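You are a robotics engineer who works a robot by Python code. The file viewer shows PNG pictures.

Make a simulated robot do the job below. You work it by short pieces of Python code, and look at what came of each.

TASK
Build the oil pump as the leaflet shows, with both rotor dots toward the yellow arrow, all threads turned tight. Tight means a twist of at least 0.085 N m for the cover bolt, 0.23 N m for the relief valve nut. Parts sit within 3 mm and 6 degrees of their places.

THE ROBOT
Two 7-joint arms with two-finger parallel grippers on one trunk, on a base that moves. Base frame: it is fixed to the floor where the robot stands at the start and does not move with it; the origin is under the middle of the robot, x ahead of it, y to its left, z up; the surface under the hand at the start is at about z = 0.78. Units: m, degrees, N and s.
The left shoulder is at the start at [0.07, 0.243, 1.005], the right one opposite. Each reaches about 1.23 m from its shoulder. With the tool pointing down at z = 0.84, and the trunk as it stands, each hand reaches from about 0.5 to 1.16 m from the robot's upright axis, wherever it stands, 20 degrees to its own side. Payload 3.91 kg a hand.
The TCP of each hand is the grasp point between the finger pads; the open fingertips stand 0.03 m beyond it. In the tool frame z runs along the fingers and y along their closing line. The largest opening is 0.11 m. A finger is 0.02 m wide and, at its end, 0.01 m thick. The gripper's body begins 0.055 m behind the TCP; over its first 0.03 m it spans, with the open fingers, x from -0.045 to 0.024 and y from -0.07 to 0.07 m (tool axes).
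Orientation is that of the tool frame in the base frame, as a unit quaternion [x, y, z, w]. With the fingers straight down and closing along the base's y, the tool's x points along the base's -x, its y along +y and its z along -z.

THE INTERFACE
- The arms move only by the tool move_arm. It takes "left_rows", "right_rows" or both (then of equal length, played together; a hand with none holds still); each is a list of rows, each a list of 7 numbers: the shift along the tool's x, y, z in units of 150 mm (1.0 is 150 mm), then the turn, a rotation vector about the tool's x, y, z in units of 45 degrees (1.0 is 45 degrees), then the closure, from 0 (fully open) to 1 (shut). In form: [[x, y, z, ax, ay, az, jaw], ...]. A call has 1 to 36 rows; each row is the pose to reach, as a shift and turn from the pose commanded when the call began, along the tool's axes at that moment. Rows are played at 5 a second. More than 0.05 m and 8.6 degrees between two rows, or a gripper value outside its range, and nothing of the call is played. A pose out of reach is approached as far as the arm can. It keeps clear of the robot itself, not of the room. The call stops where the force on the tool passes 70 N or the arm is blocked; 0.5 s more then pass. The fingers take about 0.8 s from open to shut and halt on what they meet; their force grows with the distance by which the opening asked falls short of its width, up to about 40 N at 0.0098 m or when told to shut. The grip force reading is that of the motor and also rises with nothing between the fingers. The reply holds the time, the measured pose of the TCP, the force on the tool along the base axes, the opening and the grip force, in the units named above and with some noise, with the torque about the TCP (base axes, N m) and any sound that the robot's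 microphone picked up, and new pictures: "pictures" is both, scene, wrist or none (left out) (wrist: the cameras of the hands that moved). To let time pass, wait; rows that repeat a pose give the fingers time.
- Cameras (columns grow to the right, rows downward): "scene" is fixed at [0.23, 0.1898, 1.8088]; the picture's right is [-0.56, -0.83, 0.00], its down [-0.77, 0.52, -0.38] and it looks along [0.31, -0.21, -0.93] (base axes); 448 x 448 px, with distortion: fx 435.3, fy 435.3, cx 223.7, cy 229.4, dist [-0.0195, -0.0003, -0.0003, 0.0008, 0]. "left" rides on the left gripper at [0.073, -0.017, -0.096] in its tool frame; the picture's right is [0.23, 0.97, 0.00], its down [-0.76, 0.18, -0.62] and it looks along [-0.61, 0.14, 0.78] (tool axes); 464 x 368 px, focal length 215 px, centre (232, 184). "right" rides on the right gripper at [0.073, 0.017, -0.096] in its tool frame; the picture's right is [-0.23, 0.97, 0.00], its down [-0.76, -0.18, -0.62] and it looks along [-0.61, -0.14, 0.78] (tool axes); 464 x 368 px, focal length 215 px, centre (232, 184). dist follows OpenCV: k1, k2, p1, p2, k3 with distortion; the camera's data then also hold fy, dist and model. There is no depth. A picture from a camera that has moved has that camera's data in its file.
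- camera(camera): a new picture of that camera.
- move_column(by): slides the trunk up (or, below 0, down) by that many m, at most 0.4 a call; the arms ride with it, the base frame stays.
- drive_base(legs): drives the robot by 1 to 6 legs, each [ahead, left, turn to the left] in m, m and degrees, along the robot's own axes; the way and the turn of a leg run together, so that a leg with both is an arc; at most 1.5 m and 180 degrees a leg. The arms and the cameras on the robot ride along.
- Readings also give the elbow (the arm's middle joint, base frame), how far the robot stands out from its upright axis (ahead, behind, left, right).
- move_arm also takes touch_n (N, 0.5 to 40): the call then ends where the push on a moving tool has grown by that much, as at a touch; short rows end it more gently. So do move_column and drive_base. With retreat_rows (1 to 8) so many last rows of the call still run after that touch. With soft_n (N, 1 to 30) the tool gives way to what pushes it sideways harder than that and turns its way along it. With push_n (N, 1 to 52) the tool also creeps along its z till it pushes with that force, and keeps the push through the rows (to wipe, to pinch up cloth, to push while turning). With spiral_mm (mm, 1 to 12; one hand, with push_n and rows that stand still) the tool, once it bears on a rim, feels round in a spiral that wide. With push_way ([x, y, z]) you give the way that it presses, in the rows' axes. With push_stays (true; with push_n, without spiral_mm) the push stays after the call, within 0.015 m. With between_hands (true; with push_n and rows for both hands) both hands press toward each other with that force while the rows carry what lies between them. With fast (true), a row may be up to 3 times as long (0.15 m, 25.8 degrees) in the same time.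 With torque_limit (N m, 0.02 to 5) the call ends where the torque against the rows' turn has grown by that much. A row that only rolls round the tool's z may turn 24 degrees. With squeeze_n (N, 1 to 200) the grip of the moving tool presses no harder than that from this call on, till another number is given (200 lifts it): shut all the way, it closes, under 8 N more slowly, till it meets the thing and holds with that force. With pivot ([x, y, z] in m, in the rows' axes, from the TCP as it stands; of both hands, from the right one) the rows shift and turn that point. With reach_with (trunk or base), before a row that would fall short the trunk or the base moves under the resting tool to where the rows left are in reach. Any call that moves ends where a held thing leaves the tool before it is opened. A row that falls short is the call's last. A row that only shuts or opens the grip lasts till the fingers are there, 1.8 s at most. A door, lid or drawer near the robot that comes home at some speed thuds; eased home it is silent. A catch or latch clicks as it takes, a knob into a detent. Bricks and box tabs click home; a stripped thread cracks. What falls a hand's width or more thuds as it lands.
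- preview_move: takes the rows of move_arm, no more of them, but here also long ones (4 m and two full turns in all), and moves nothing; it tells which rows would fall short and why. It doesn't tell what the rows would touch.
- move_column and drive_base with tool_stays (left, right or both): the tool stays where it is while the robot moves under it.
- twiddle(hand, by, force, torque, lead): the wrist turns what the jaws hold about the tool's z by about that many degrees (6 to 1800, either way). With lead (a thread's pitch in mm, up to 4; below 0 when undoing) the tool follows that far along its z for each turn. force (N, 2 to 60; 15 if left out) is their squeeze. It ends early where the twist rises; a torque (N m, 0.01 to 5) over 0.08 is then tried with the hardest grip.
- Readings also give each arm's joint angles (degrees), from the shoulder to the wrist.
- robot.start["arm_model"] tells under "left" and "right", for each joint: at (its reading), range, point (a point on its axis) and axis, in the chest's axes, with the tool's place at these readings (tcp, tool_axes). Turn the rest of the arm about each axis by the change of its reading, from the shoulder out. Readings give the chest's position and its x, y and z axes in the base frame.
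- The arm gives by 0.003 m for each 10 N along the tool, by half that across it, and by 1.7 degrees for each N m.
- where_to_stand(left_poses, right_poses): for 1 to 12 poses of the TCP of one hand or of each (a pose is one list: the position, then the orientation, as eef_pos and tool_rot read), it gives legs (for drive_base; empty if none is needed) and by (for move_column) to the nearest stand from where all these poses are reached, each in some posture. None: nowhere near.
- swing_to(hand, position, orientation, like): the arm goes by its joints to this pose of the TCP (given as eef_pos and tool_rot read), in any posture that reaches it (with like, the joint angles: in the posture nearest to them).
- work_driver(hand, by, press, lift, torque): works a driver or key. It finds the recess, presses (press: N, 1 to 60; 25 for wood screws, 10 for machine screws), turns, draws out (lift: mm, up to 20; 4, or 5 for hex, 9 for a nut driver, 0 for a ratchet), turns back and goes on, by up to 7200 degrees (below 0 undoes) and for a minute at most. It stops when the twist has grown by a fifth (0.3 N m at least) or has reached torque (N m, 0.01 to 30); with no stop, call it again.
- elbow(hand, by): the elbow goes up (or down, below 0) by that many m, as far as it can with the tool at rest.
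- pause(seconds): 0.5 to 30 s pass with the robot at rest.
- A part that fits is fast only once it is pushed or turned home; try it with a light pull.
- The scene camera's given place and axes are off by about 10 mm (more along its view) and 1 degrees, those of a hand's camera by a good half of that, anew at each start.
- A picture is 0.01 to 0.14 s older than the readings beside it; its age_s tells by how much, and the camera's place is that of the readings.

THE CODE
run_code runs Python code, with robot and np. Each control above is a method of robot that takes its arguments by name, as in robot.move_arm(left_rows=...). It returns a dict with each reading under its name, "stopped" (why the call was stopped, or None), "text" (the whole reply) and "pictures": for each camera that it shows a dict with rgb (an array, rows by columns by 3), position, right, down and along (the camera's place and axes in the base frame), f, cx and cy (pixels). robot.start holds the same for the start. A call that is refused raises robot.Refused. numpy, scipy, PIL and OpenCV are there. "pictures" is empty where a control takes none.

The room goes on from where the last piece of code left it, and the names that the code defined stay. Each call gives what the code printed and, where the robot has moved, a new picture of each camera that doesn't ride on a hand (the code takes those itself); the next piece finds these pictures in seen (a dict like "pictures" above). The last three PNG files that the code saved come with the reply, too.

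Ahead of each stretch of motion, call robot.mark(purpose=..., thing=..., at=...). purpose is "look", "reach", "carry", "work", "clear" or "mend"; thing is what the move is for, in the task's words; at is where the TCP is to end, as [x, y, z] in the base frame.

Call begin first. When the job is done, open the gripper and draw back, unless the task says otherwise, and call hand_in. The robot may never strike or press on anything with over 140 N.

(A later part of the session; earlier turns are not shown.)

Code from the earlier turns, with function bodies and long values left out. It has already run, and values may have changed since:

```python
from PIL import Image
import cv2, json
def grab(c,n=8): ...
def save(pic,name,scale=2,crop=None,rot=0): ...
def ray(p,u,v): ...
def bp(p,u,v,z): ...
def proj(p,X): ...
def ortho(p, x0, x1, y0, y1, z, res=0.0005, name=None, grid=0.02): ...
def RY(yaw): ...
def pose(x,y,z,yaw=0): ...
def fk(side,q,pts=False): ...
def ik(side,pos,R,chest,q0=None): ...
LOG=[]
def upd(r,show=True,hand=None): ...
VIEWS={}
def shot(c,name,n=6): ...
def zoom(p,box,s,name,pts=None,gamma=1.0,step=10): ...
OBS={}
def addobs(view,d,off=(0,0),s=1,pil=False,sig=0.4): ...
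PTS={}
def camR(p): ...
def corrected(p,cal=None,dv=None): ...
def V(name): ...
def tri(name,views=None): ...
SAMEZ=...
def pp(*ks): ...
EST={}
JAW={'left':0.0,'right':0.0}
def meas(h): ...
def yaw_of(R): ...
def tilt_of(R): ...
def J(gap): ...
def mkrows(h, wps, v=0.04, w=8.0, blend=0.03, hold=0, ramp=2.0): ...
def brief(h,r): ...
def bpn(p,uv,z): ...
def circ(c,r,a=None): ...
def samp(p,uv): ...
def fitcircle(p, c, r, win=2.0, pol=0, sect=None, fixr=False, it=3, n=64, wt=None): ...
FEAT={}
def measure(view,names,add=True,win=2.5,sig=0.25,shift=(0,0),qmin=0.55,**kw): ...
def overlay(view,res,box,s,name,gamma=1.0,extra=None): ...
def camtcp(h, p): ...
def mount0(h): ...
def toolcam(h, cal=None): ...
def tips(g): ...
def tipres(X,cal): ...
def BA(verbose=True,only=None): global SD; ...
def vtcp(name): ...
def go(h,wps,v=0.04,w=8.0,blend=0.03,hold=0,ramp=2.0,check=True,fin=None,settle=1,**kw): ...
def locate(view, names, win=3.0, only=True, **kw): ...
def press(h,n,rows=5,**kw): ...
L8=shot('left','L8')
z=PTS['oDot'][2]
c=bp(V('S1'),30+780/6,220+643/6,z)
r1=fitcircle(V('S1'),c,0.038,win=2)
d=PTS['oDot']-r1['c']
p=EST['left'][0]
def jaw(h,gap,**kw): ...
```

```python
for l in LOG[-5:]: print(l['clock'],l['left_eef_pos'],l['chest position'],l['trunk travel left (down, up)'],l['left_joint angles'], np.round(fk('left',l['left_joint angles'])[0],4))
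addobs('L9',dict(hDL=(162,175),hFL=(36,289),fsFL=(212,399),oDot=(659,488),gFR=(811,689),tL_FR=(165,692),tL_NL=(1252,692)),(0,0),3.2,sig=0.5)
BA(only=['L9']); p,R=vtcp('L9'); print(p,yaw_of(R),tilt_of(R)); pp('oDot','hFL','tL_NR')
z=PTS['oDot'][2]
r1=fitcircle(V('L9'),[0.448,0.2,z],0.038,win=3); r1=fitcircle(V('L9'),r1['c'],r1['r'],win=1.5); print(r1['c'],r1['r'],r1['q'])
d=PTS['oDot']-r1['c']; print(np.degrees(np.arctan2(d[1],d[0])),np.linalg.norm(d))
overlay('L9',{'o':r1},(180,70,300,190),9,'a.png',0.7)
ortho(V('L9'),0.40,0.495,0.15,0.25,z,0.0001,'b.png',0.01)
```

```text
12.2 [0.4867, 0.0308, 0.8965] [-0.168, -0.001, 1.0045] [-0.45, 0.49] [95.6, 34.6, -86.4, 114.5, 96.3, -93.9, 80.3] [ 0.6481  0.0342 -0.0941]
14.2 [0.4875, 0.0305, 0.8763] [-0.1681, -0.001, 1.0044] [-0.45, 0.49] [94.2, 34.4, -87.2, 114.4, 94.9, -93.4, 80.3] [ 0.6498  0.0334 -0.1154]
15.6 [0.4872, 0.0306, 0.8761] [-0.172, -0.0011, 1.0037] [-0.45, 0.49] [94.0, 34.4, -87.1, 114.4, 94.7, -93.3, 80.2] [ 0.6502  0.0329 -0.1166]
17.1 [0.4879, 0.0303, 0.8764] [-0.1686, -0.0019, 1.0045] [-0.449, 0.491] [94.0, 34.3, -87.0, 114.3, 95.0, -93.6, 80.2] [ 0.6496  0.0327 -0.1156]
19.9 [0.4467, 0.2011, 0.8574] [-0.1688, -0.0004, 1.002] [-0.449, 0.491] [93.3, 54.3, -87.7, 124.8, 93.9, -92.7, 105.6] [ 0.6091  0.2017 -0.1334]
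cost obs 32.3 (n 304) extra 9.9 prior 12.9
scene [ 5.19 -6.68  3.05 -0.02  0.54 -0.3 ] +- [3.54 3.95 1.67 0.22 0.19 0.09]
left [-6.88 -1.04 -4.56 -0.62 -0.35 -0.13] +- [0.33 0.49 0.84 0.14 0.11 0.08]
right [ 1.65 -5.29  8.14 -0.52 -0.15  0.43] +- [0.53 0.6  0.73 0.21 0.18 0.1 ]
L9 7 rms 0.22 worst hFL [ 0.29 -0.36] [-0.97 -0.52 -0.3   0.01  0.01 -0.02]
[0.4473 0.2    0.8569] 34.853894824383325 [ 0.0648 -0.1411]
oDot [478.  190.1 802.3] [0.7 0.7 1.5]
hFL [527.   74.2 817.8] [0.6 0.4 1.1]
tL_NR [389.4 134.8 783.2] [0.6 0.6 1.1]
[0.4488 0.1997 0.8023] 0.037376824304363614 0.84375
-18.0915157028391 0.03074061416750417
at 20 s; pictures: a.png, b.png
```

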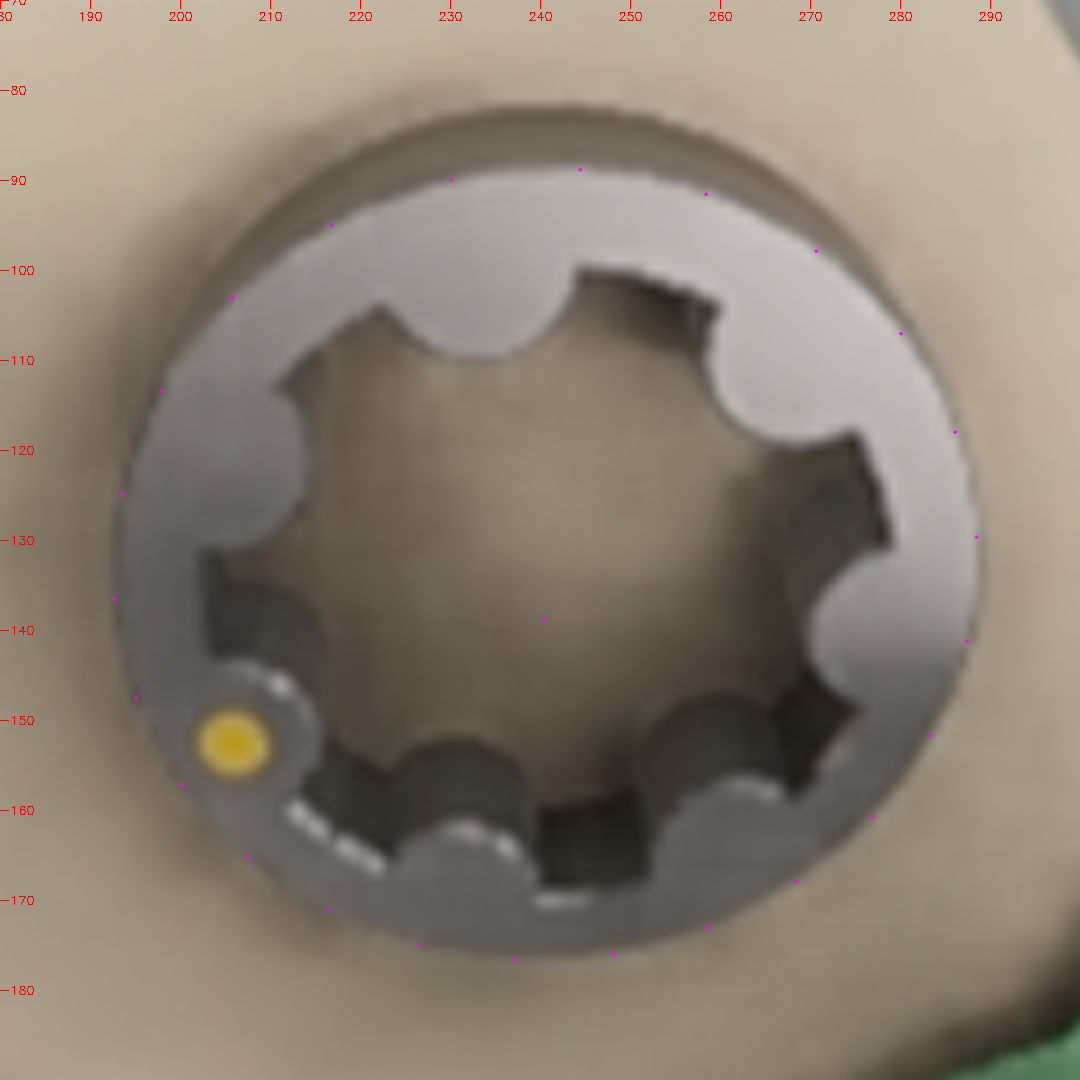

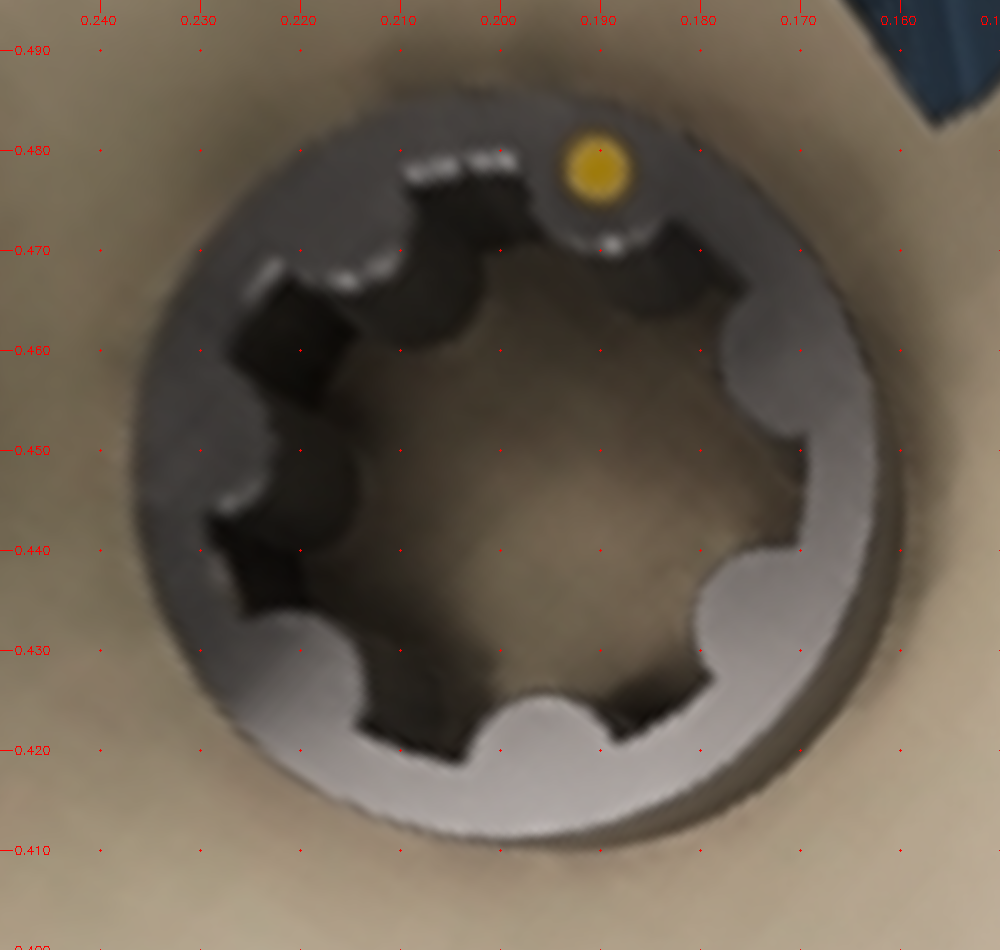

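```python
EST['left']=vtcp('L9'); PTS['oC']=r1['c'].copy(); FEAT['oC']=dict(r=0.0374,pol=0); OBS[('L9','oC')]=(*r1['uv'],0.25); SAMEZ.append(['oC','oDot'])
r=go('left',[((0.4488,0.1997,0.845),35,0.095),((0.4488,0.1997,0.8248),35,0.088)],v=0.015,fin=0.06,squeeze_n=30)
L10=shot('left','L10')
zoom(V('L10'),(0,0,464,260),3.2,'a.png',proj(V('L10'),np.vstack([np.array(list(PTS.values())),circ(PTS['oC'],0.0374)])),0.8)
```

```text
t=22.1 left pos [449.5 199.3 825.2] est [448.8 199.7 824.8] yaw 34.91 tilt [-0.14  0.07] F [-0.3, -0.2, 0.6] T [-0.04, -0.01, 0.0] gap 0.0755 gf 28.6 q [90.7, 54.1, -89.2, 124.6, 90.7, -90.8, 105.5] stopped: None
   >> left joints allow a turn about the tool's z of: [270.0, -60.0]
at 22 s; pictures: scene, a.png
```

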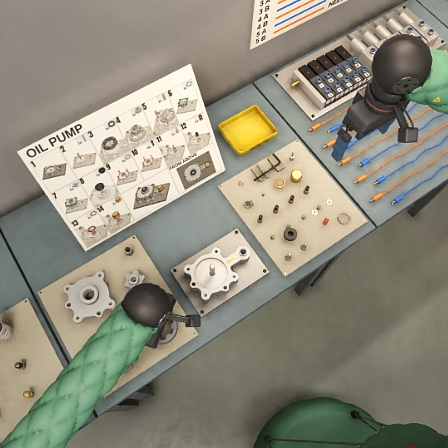

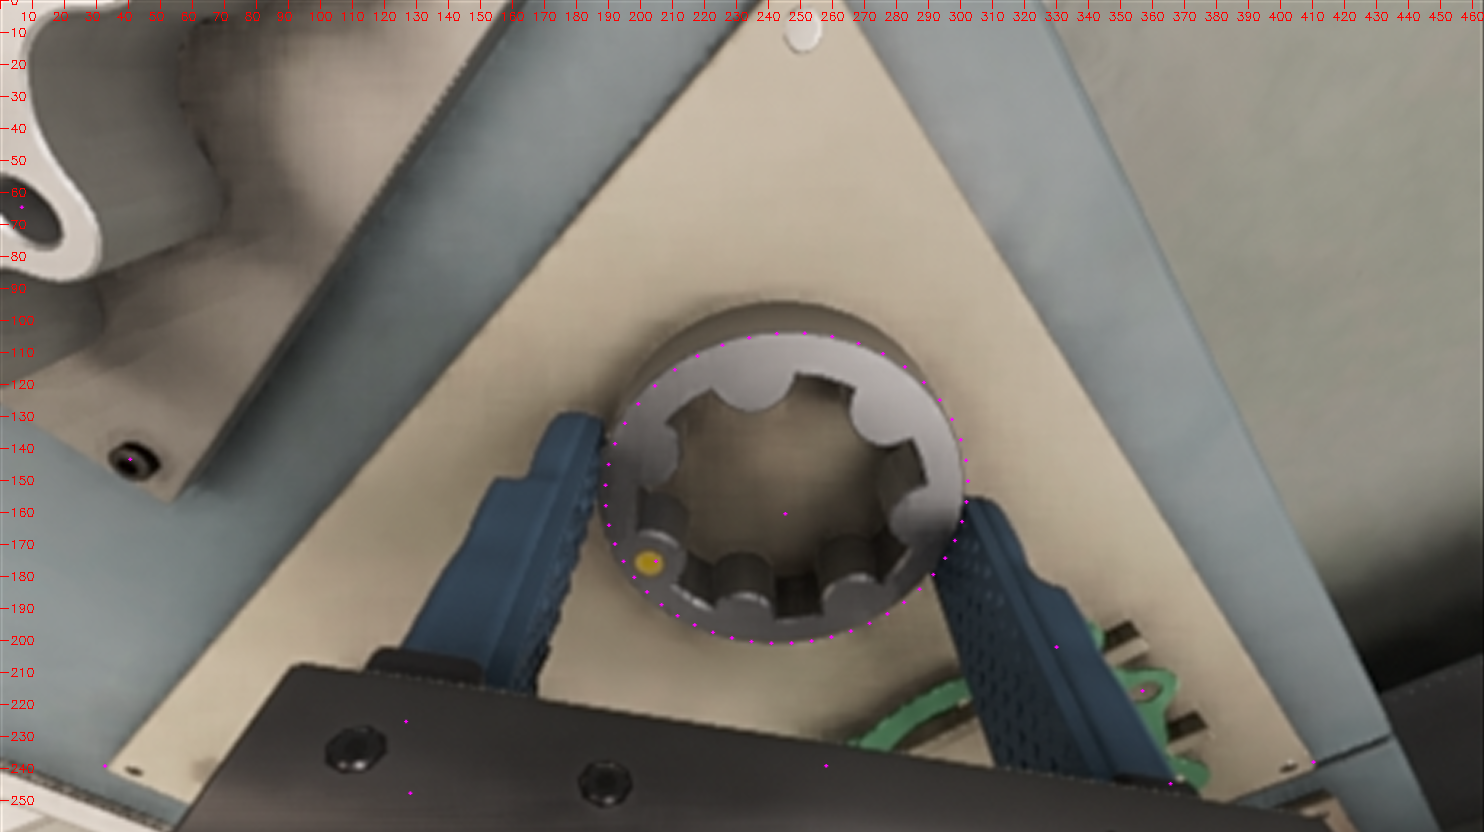

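```python
robot.mark(purpose='carry',thing='outer rotor',at=[0.4888,0.0339,0.85])
p=EST['left'][0]
r=go('left',[((p[0],p[1],0.86),35,None),((0.46,0.15,0.93),15,None),((0.4888,0.0339,0.93),-33,None),((0.4888,0.0339,0.865),-36.6,None)],v=0.035,blend=0.025)
L11=shot('left','L11')
zoom(V('L11'),(50,0,420,240),4,'a.png',proj(V('L11'),np.vstack([np.array(list(PTS.values())),circ(PTS['hPocket'],0.0386)])),0.8)
```

```text
t=26.0 left pos [490.1  33.7 865.5] est [488.8  33.9 865. ] yaw -36.36 tilt [0.22 0.29] F [-0.8, 0.5, -2.2] T [-0.01, 0.04, 0.03] gap 0.0755 gf 27.7 q [91.8, 34.6, -85.8, 114.6, 92.8, -94.2, 43.8] stopped: None
   >> left joints allow a turn about the tool's z of: [210.0, -130.0]
at 26 s; pictures: scene, a.png
```

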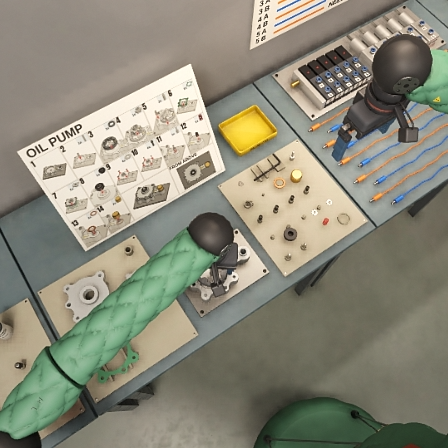

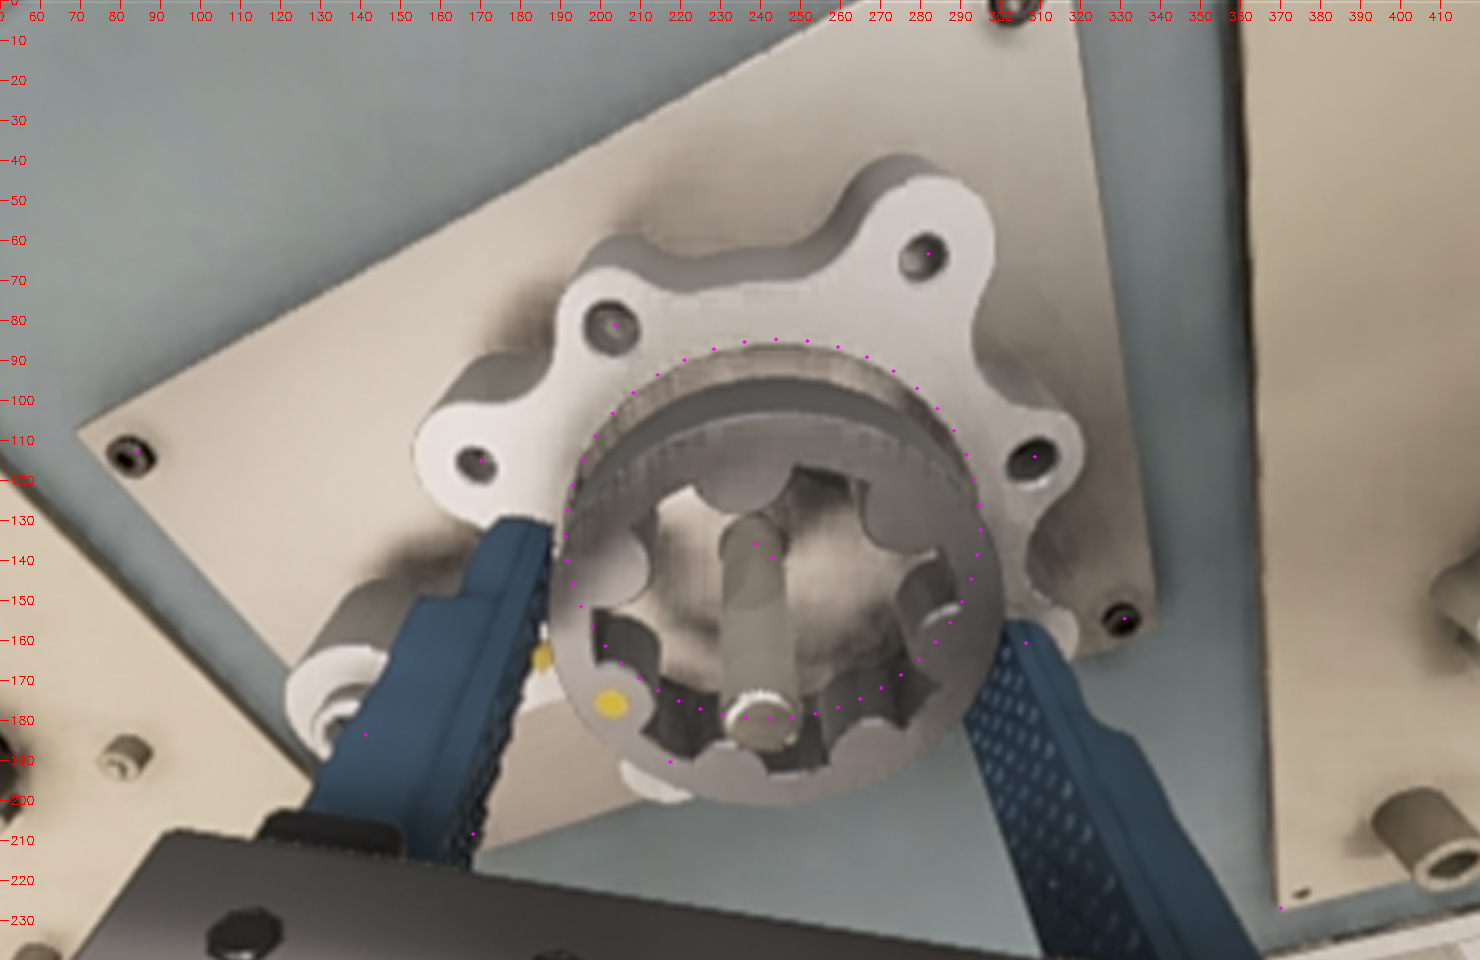

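```python
res=locate('L11',['hNR','hNL','hDL','hDN','fsNR','fsFL'])
def TV(view):
    p=dict(toolcam(VIEWS[view]['cam'])); p['rgb']=VIEWS[view]['rgb']; return p
for z in (0.021,0.022,0.023,0.024):
    f=fitcircle(TV('L10'),[0,0,z],0.0374,win=2.5); f=fitcircle(TV('L10'),f['c'],f['r'],win=1.5); print(np.round(f['c']*1e3,2),round(f['r']*1e3,2),f['q'])
pp('oC','hPocket')
f=fitcircle(V('L11'),PTS['hPocket'],0.0386,win=1.5,sect=[(90,200)],fixr=True); print('pocket seen',f['c'],f['q'])
```

```text
hNR       c [451.45  -5.84 818.06] r 3.43 dpx [0.01 0.16] q 0.83 mad 0.18 
hNL       c [450.93  73.93 818.05] r 3.35 dpx [-0.5 -0. ] q 0.58 mad 0.24 
hDL       c [488.88  83.15 818.03] r 4.11 dpx [ 0.09 -0.05] q 0.61 mad 0.20 
hDN       c [441.11  26.12 818.06] r 4.32 dpx [-0.09 -0.03] q 0.77 mad 0.18 
fsNR      c [428.28 -80.9  790.66] r 3.97 dpx [ 0.04 -0.06] q 0.61 mad 0.09 
fsFL      c [549.86  99.94 790.66] r 4.70 dpx [-0.01 -0.06] q 0.73 mad 0.23 
cost obs 33.7 (n 318) extra 9.9 prior 13.7
scene [ 5.9  -6.8   3.   -0.02  0.51 -0.3 ] +- [3.49 3.84 1.65 0.21 0.18 0.09]
left [-6.89 -1.05 -4.75 -0.63 -0.35 -0.13] +- [0.31 0.48 0.82 0.13 0.11 0.08]
right [ 1.65 -5.3   8.03 -0.53 -0.15  0.44] +- [0.52 0.6  0.72 0.2  0.18 0.1 ]
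L11 6 rms 0.14 worst hNL [0.21 0.02] [-0.13  0.73 -0.28  0.02  0.01 -0.06]
vision tcp [490.57  33.23 865.22] yaw -36.46 tilt [0.17 0.19]  minus est [ 1.77 -0.67  0.22]
[ 0.64 -0.27 21.  ] 37.1 0.84375
[ 0.04 -0.05 22.  ] 37.41 0.84375
[-0.59  0.16 23.  ] 37.72 0.84375
[-1.21  0.36 24.  ] 38.02 0.84375
oC [448.7 199.5 802.5] [0.7 0.8 1.5]
hPocket [488.9  33.9 818.1] [0.6 0.4 1.1]
pocket seen [0.489  0.0343 0.8181] 0.9473684210526315
at 26 s; pictures: none, as the robot has not moved
```

```python
EST['left']=vtcp('L11')
r=go('left',[((0.4888,0.0339,0.862),-36.6,None),((0.4888,0.0339,0.846),-36.6,None)],v=0.003,ramp=1,blend=0.001,touch_n=8)
L12=shot('left','L12')
res=locate('L12',['hNR','hNL','hDL','hDN','fsNR','fsFL'])
overlay('L12',res,(50,0,420,240),4,'a.png',0.8,extra=circ(PTS['hPocket'],0.0386))
```

```text
t=27.8 left pos [488.   34.2 850.9] est [488.8  33.9 846. ] yaw -36.47 tilt [0. 0.] F [0.6, -0.7, 5.1] T [0.32, -0.16, -0.13] gap 0.0755 gf 28.5 q [90.6, 35.0, -86.2, 115.0, 91.7, -93.3, 43.8] stopped: None
   >> left joints allow a turn about the tool's z of: [210.0, -130.0]
hNR       c [451.47  -5.86 818.1 ] r 3.42 dpx [-0.06 -0.01] q 0.75 mad 0.12 
hNL       c [451.14  73.97 818.1 ] r 3.25 dpx [-0.09  0.01] q 0.61 mad 0.17 
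hDL       c [489.07  83.11 818.06] r 4.04 dpx [0.08 0.02] q 0.81 mad 0.12 
hDN       c [441.48  26.08 818.1 ] r 4.58 dpx [0.08 0.25] q 0.72 mad 0.10 
fsNR      c [428.13 -80.4  790.7 ] r 3.91 dpx [ 0.24 -0.72] q 0.62 mad 0.10 
fsFL      c [549.68 100.2  790.7 ] r 4.89 dpx [ 0.18 -0.32] q 0.53 mad 0.29 REJ
cost obs 35.3 (n 328) extra 9.9 prior 15.1
scene [ 6.   -6.58  3.14 -0.    0.5  -0.31] +- [3.46 3.83 1.64 0.21 0.18 0.09]
left [-6.9  -1.09 -4.8  -0.65 -0.35 -0.14] +- [0.31 0.48 0.81 0.13 0.11 0.08]
right [ 1.64 -5.39  8.   -0.56 -0.14  0.44] +- [0.52 0.59 0.71 0.2  0.18 0.1 ]
L12 5 rms 0.18 worst hDN [-0.04 -0.28] [-1.07  0.22  0.34 -0.03  0.02 -0.02]
vision tcp [489.17  34.48 849.71] yaw -36.46 tilt [-0.17 -0.14]  minus est [0.37 0.58 3.71]
at 28 s; pictures: scene, a.png
```

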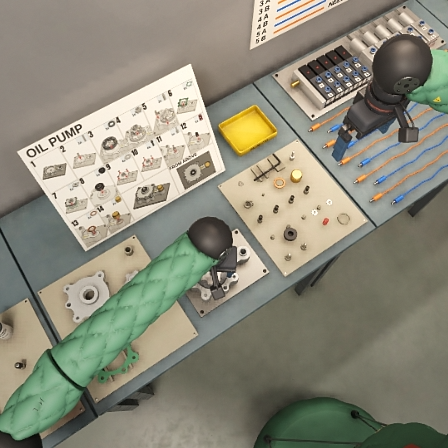

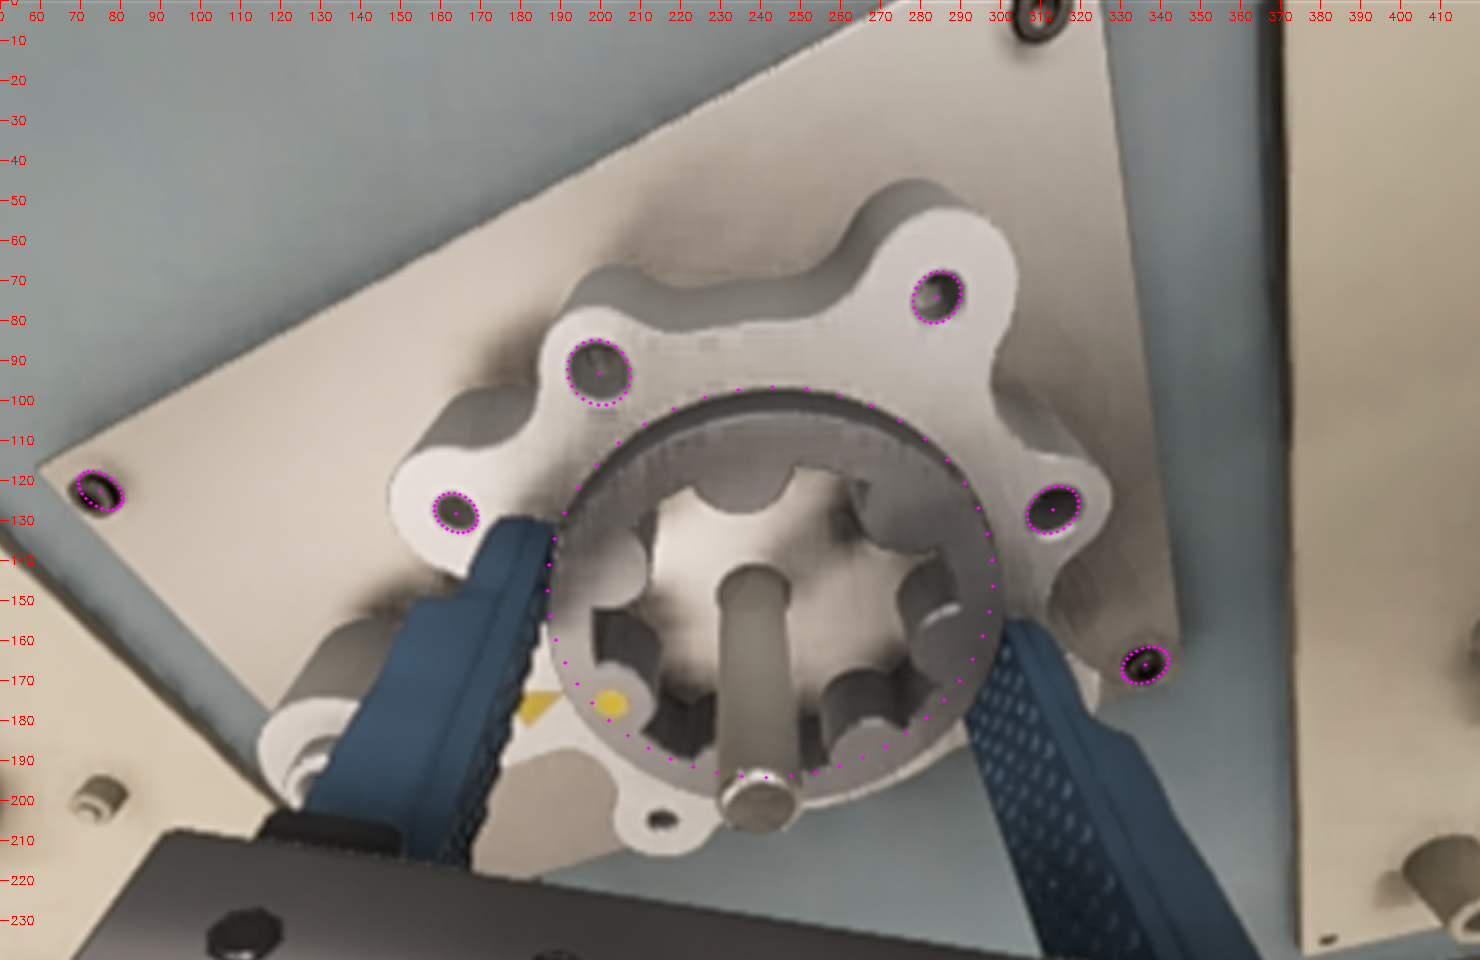

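```python
robot.mark(purpose='clear',thing='outer rotor',at=[0.4888,0.0339,0.915])
r=go('left',[((0.4888,0.0339,0.8495),None,0.092)],v=0.004,ramp=0,hold=2)
robot.mark(purpose='reach',thing='inner rotor',at=[0.5782,0.1946,0.834])
r=go('left',[((0.4888,0.0339,0.925),None,0.092),((0.5782,0.1946,0.91),-37,0.06),((0.5782,0.1946,0.86),-37,0.06)],blend=0.025)
L13=shot('left','L13'); S2=shot('scene','S2')
zoom(V('L13'),(0,0,464,260),3.2,'a.png',proj(V('L13'),np.array(list(PTS.values()))),1.0)
ortho(V('S2'),0.43,0.55,-0.07,0.095,0.8277,0.00015,'b.png',0.01)
```

```text
t=28.7 left pos [488.1  33.9 850.9] est [488.8  33.9 849.5] yaw -36.47 tilt [-0.07  0.14] F [-0.1, 0.9, 0.8] T [-0.03, 0.01, -0.03] gap 0.0917 gf 0.1 q [90.6, 34.9, -86.2, 115.0, 91.8, -93.5, 43.8] stopped: None
   >> left joints allow a turn about the tool's z of: [210.0, -130.0]
t=31.3 left pos [577.  196.4 861. ] est [578.2 194.6 860. ] yaw -36.83 tilt [-0.25 -0.04] F [-0.2, 0.0, 0.1] T [-0.02, -0.01, 0.03] gap 0.0593 gf 0.0 q [90.1, 46.8, -85.0, 107.1, 91.4, -94.6, 23.5] stopped: None
   >> left joints allow a turn about the tool's z of: [190.0, -150.0]
at 31 s; pictures: scene, a.png, b.png
```

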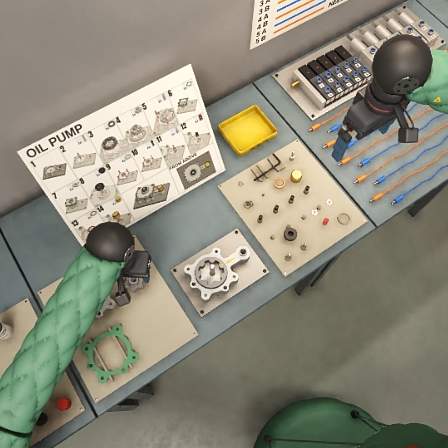

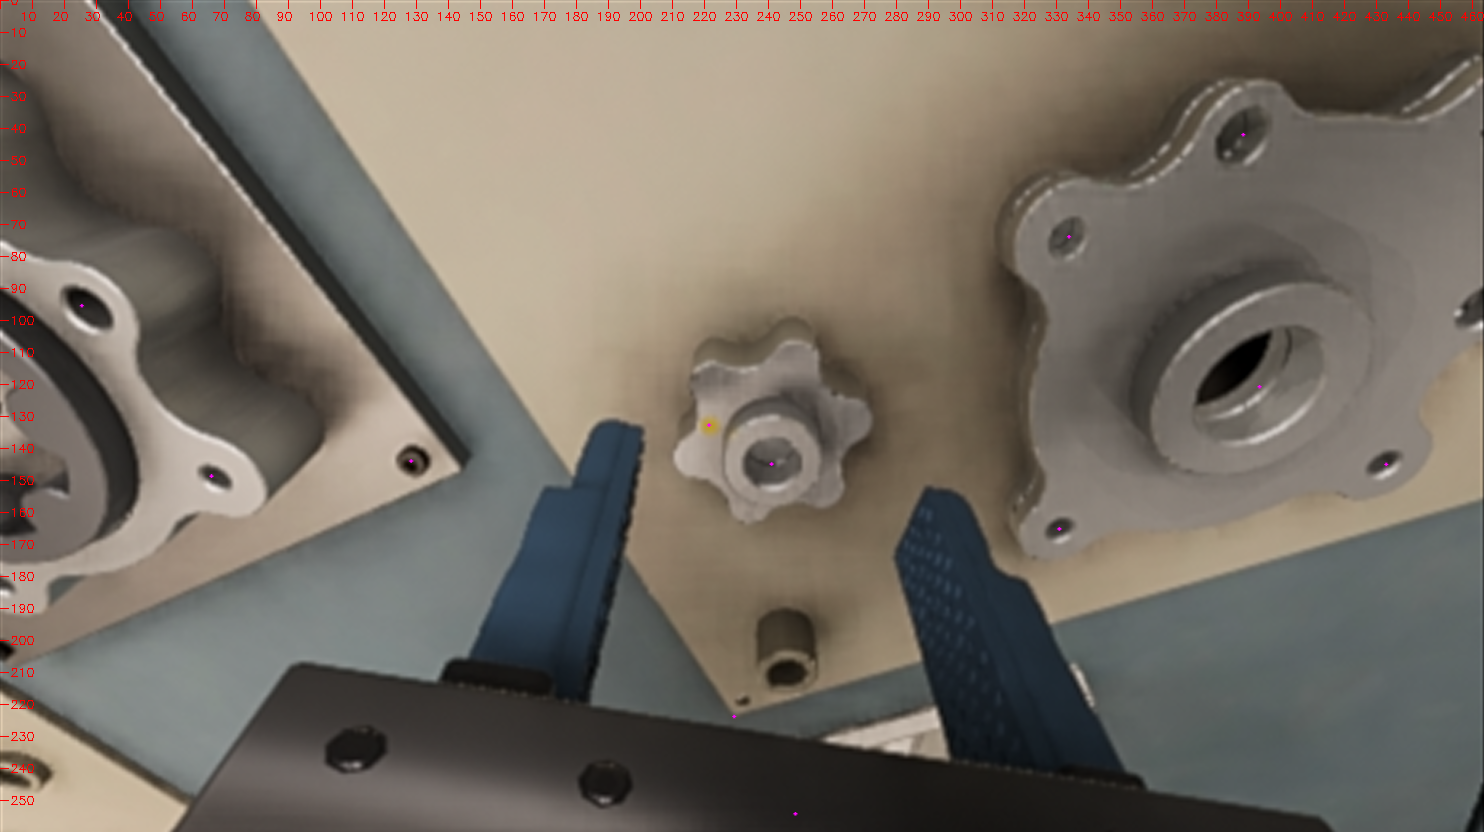

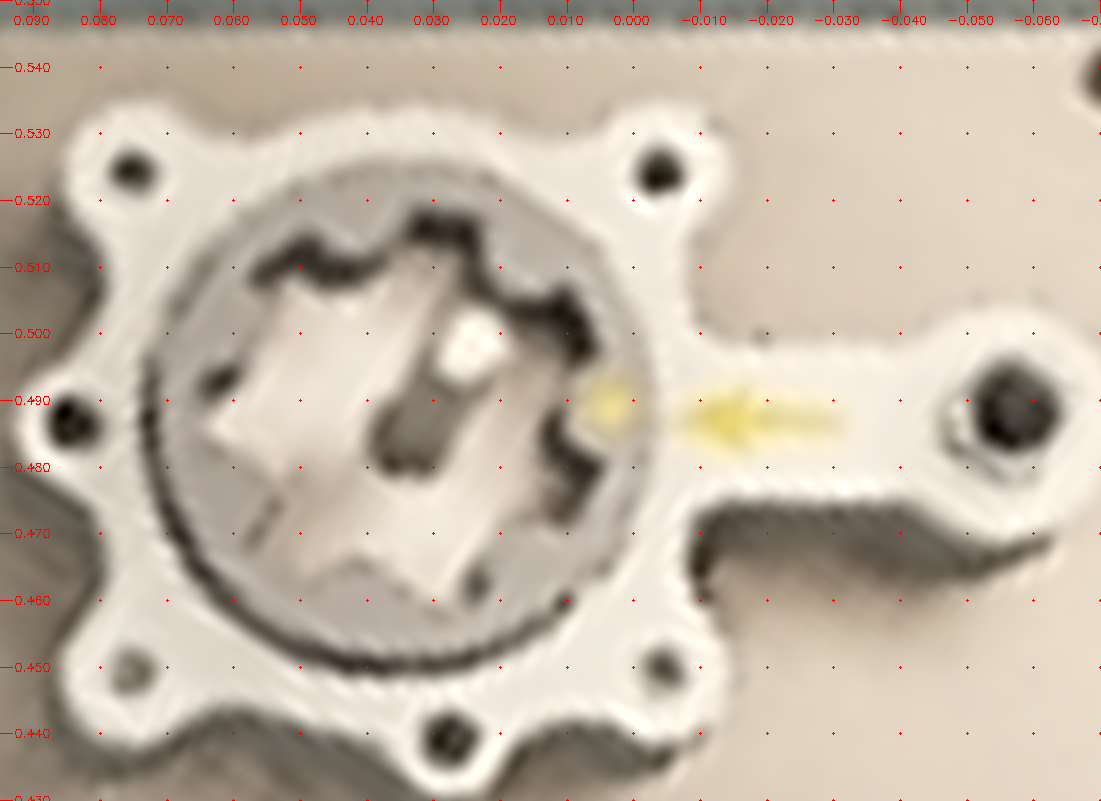

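```python
addobs('L13',dict(hDL=(87,308),hFL=(215,477),fsFL=(413,461),iDot=(709,425),iHub=(772,462),cNR=(1066,237),cDN=(1241,135),cFR=(1059,529),cFL=(1384,464),cBoss=(1261,386),tL_FR=(736,715)),(0,0),3.2,sig=0.45)
BA(only=['L13']); p,R=vtcp('L13'); print(p,yaw_of(R),tilt_of(R)); pp('iDot','iHub','cBoss','tL_FR')
d=PTS['iDot']-PTS['iHub']; print(np.degrees(np.arctan2(d[1],d[0])),np.linalg.norm(d[:2]))
c=PTS['iHub']; ims=[]
for v,z in (('L3',PTS['iDot'][2]),('L13',PTS['iDot'][2]),('L3',c[2]),('L13',c[2])):
    im=ortho(V(v),c[0]-0.03,c[0]+0.03,c[1]-0.03,c[1]+0.03,z,0.0001)[:600,:600].copy(); cv2.circle(im,(300,300),2,(255,0,0),-1); cv2.circle(im,(300,300),110,(255,0,0),1)
    for k in range(6):
        a=np.radians(-129.1+30+60*k); cv2.line(im,(300,300),(int(300-280*np.sin(a)),int(300-280*np.cos(a))),(255,0,0),1)
    ims.append(im)
Image.fromarray(np.vstack([np.hstack(ims[:2]),np.hstack(ims[2:])])).save('a.png')
```

```text
cost obs 38.1 (n 350) extra 10.0 prior 15.5
scene [ 5.55 -6.49  3.04  0.    0.52 -0.31] +- [3.3  3.72 1.6  0.2  0.18 0.09]
left [-6.85 -1.09 -4.82 -0.65 -0.37 -0.13] +- [0.3  0.46 0.79 0.12 0.1  0.08]
right [ 1.69 -5.42  7.99 -0.58 -0.16  0.44] +- [0.51 0.59 0.71 0.2  0.18 0.1 ]
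L13 11 rms 0.33 worst cBoss [-0.73 -0.01] [-0.34  0.08  0.44 -0.01  0.01 -0.06]
[0.578  0.1959 0.8593] -36.91702099053977 [-0.3911 -0.2085]
iDot [568.5 182.3 801.9] [0.5 0.4 1.1]
iHub [578.4 194.6 813.5] [0.5 0.4 1.1]
cBoss [604.4 299.6 812. ] [0.6 0.5 1. ]
tL_FR [689.2 134.3 783.3] [0.7 0.5 1. ]
-128.70689794146276 0.015807577535232827
at 31 s; pictures: a.png
```

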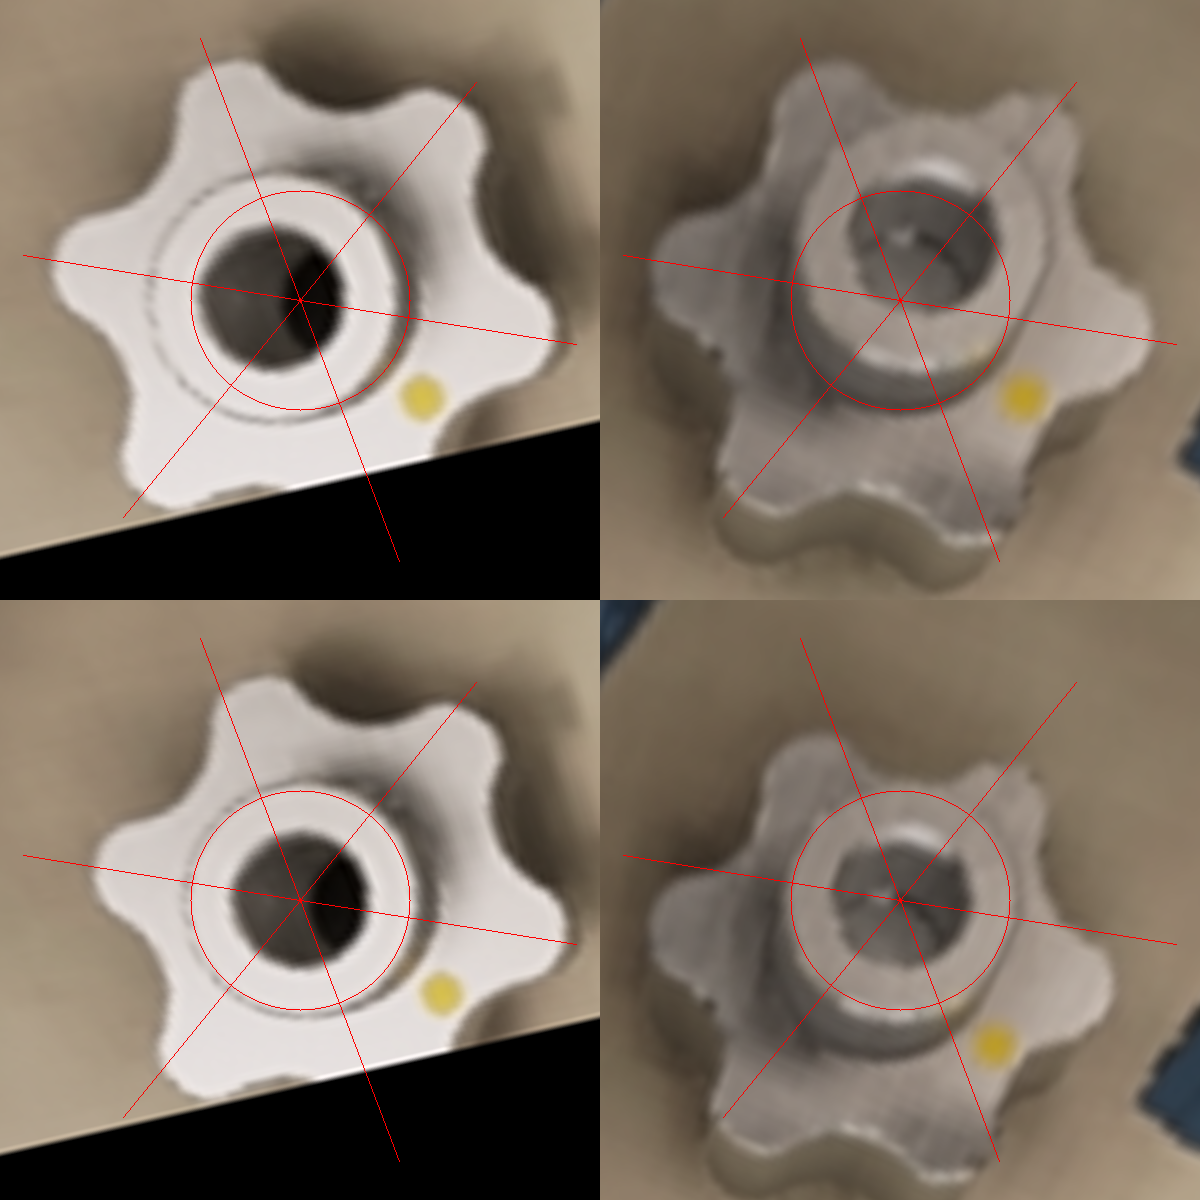

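```python
EST['left']=vtcp('L13')
r=go('left',[((0.5784,0.1946,0.848),-37,0.045),((0.5784,0.1946,0.834),-37,0.036)],v=0.015,fin=0.0,squeeze_n=30)
L14=shot('left','L14')
addobs('L14',{})
robot.mark(purpose='carry',thing='inner rotor',at=[0.4889,0.0307,0.86])
r=go('left',[((0.5784,0.1946,0.87),-37,None),((0.54,0.125,0.935),-20,None),((0.4889,0.0307,0.935),2,None),((0.4889,0.0307,0.923),2,None)],v=0.035,blend=0.02)
L15=shot('left','L15')
zoom(V('L14'),(180,90,300,200),5,'a.png',None,0.8)
zoom(V('L15'),(110,20,350,200),6,'b.png',proj(V('L15'),np.array(list(PTS.values()))),0.8)
```

```text
t=33.5 left pos [577.6 194.  834.8] est [578.4 194.6 834. ] yaw -36.83 tilt [0.29 0.15] F [0.4, 0.7, 1.0] T [0.06, 0.09, 0.01] gap 0.0237 gf 27.7 q [88.4, 46.7, -85.7, 107.3, 89.1, -93.1, 23.7] stopped: None
   >> left joints allow a turn about the tool's z of: [190.0, -150.0]
t=36.0 left pos [486.3  30.1 922.8] est [488.9  30.7 923. ] yaw 1.72 tilt [0.34 0.12] F [0.4, -0.2, -2.3] T [-0.01, -0.02, 0.01] gap 0.0237 gf 27.9 q [95.8, 34.2, -84.4, 114.0, 97.2, -96.0, 82.3] stopped: None
   >> left joints allow a turn about the tool's z of: [250.0, -90.0]
at 36 s; pictures: scene, a.png, b.png
```

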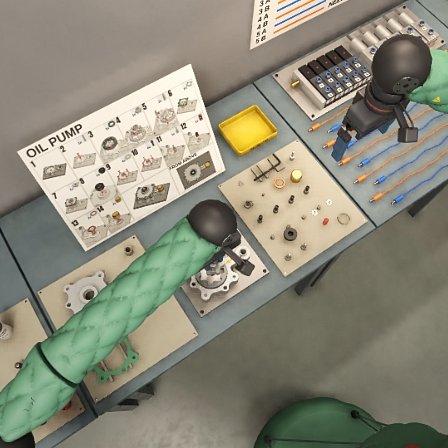

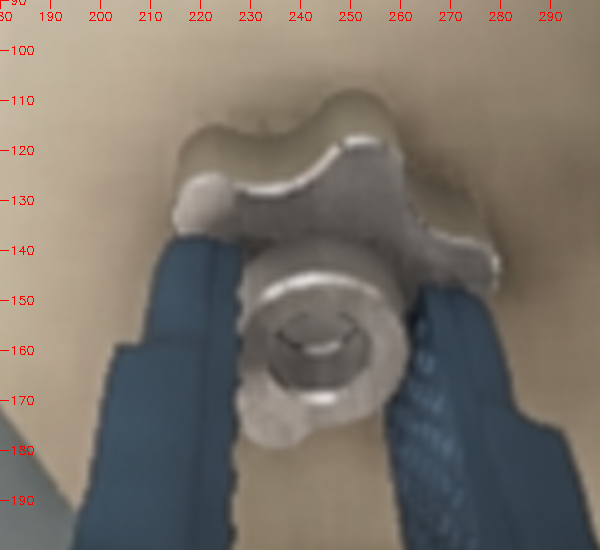

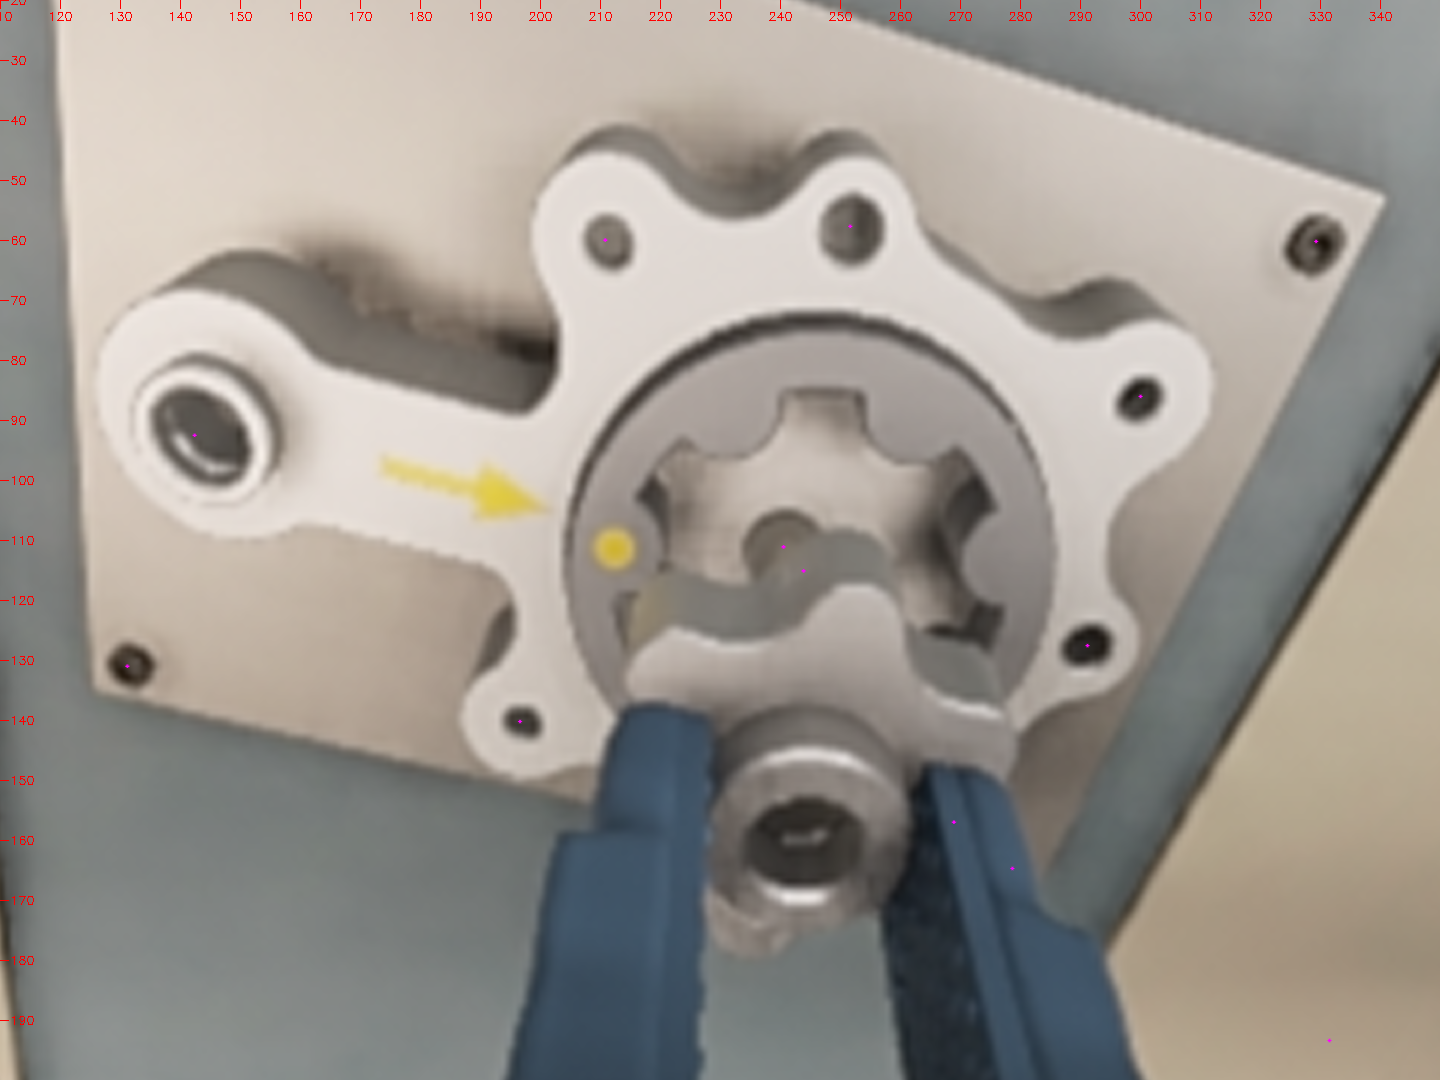

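```python
res=locate('L15',['hNR','hNL','hDL','hDN','hFR','hValve','fsFR','fsNL'])
for v in ('L14','L15'):
    f=fitcircle(TV(v),[0,0,0.0205],0.0066,win=2.5,pol=1); print(v,np.round(f['c']*1e3,2),round(f['r']*1e3,2),f['q'])
PTS['sTop']=np.array([0.489,0.0307,0.8655])
for v in ('L11','L12'):
    f=fitcircle(V(v),PTS['sTop'],0.0055,win=2.5); print(v,np.round(f['c']*1e3,2),round(f['r']*1e3,2),f['q'])
f=fitcircle(V('L15'),[0.489,0.003,0.8277],0.003,win=2.5,wt=(0,0,1)); print('dot',f['c'],f['r'])
ims=[]
for v in ('L11','L12'):
    im=ortho(V(v),0.479,0.499,0.0207,0.0407,0.8650,0.00004)[:500,:500].copy(); cv2.circle(im,(250,250),150,(255,0,0),1); cv2.circle(im,(250,250),125,(255,0,0),1); ims.append(im)
ims2=[]
for v,z in (('L15',0.0205),('L15',0.0321)):
    im=ortho(TV(v),-0.03,0.03,-0.03,0.03,z,0.00012)[:500,:500].copy(); cv2.circle(im,(250,250),100,(255,0,0),1); cv2.circle(im,(250,250),55,(255,0,0),1)
    for k in range(6):
        a=np.radians(1.8+60*k); cv2.line(im,(250,250),(int(250-240*np.sin(a)),int(250-240*np.cos(a))),(255,0,0),1)
    ims2.append(im)
Image.fromarray(np.vstack([np.hstack(ims),np.hstack(ims2)])).save('a.png')
```

```text
hNR       c [451.39  -5.76 818.01] r 3.39 dpx [ 0.05 -0.19] q 1.00 mad 0.10 
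hNL       c [451.34  74.04 818.01] r 3.15 dpx [-0.09  0.11] q 0.95 mad 0.10 
hDL       c [489.07  83.08 817.96] r 3.99 dpx [ 0.   -0.04] q 0.91 mad 0.10 
hDN       c [441.49  26.12 818.01] r 4.40 dpx [-0.08  0.09] q 0.95 mad 0.10 
hFR       c [527.53  -5.77 818.  ] r 3.25 dpx [0.   0.07] q 0.91 mad 0.10 
hValve    c [489.95 -57.93 824.87] r 7.03 dpx [0.26 0.04] q 0.81 mad 0.17 
fsFR      c [550.5  -81.95 790.55] r 4.43 dpx [-0.16 -0.11] q 0.88 mad 0.19 
fsNL      c [428.5   99.81 790.54] r 4.38 dpx [0.01 0.  ] q 0.75 mad 0.14 
cost obs 39.8 (n 366) extra 10.0 prior 16.3
scene [ 5.39 -6.56  3.26 -0.    0.53 -0.31] +- [3.29 3.71 1.59 0.2  0.17 0.09]
left [-6.85 -1.07 -4.85 -0.64 -0.37 -0.13] +- [0.29 0.46 0.79 0.12 0.1  0.08]
right [ 1.66 -5.4   7.98 -0.57 -0.15  0.44] +- [0.51 0.59 0.71 0.2  0.18 0.1 ]
L15 8 rms 0.15 worst hValve [-0.26 -0.05] [-0.42 -0.43  0.84 -0.01  0.    0.05]
vision tcp [488.62  30.18 921.34] yaw 1.82 tilt [ 0.25 -0.06]  minus est [-0.28 -0.52 -1.66]
L14 [ 1.39  0.2  20.5 ] 6.57 0.78125
L15 [ 1.04  0.22 20.5 ] 6.26 0.75
L11 [489.28  31.31 865.5 ] 5.61 0.65625
L12 [489.32  30.63 865.5 ] 5.03 0.78125
dot [0.4894 0.0036 0.8277] 0.0017485472309566974
at 36 s; pictures: a.png
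```

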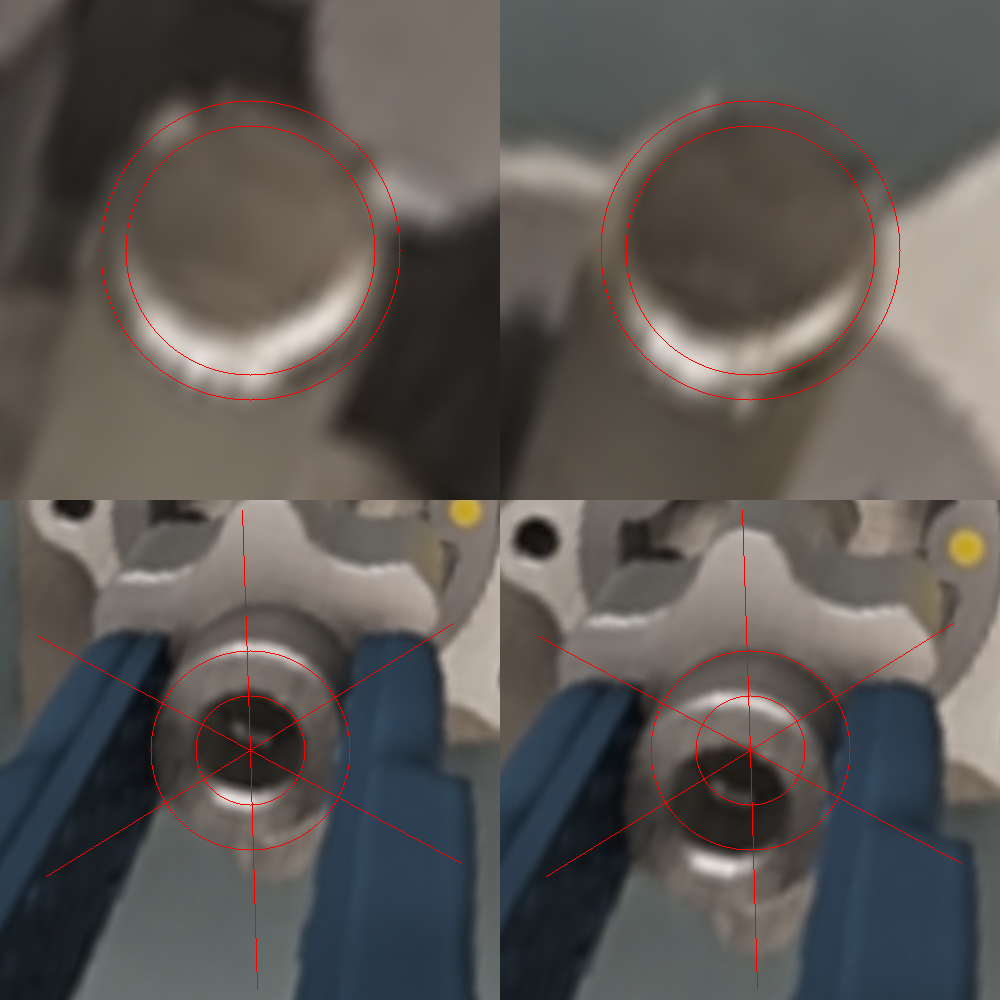

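```python
zoom(V('L14'),(0,0,464,260),3.2,'a.png',proj(V('L14'),np.array(list(PTS.values()))),0.8)
```

```text
at 36 s; pictures: a.png
```

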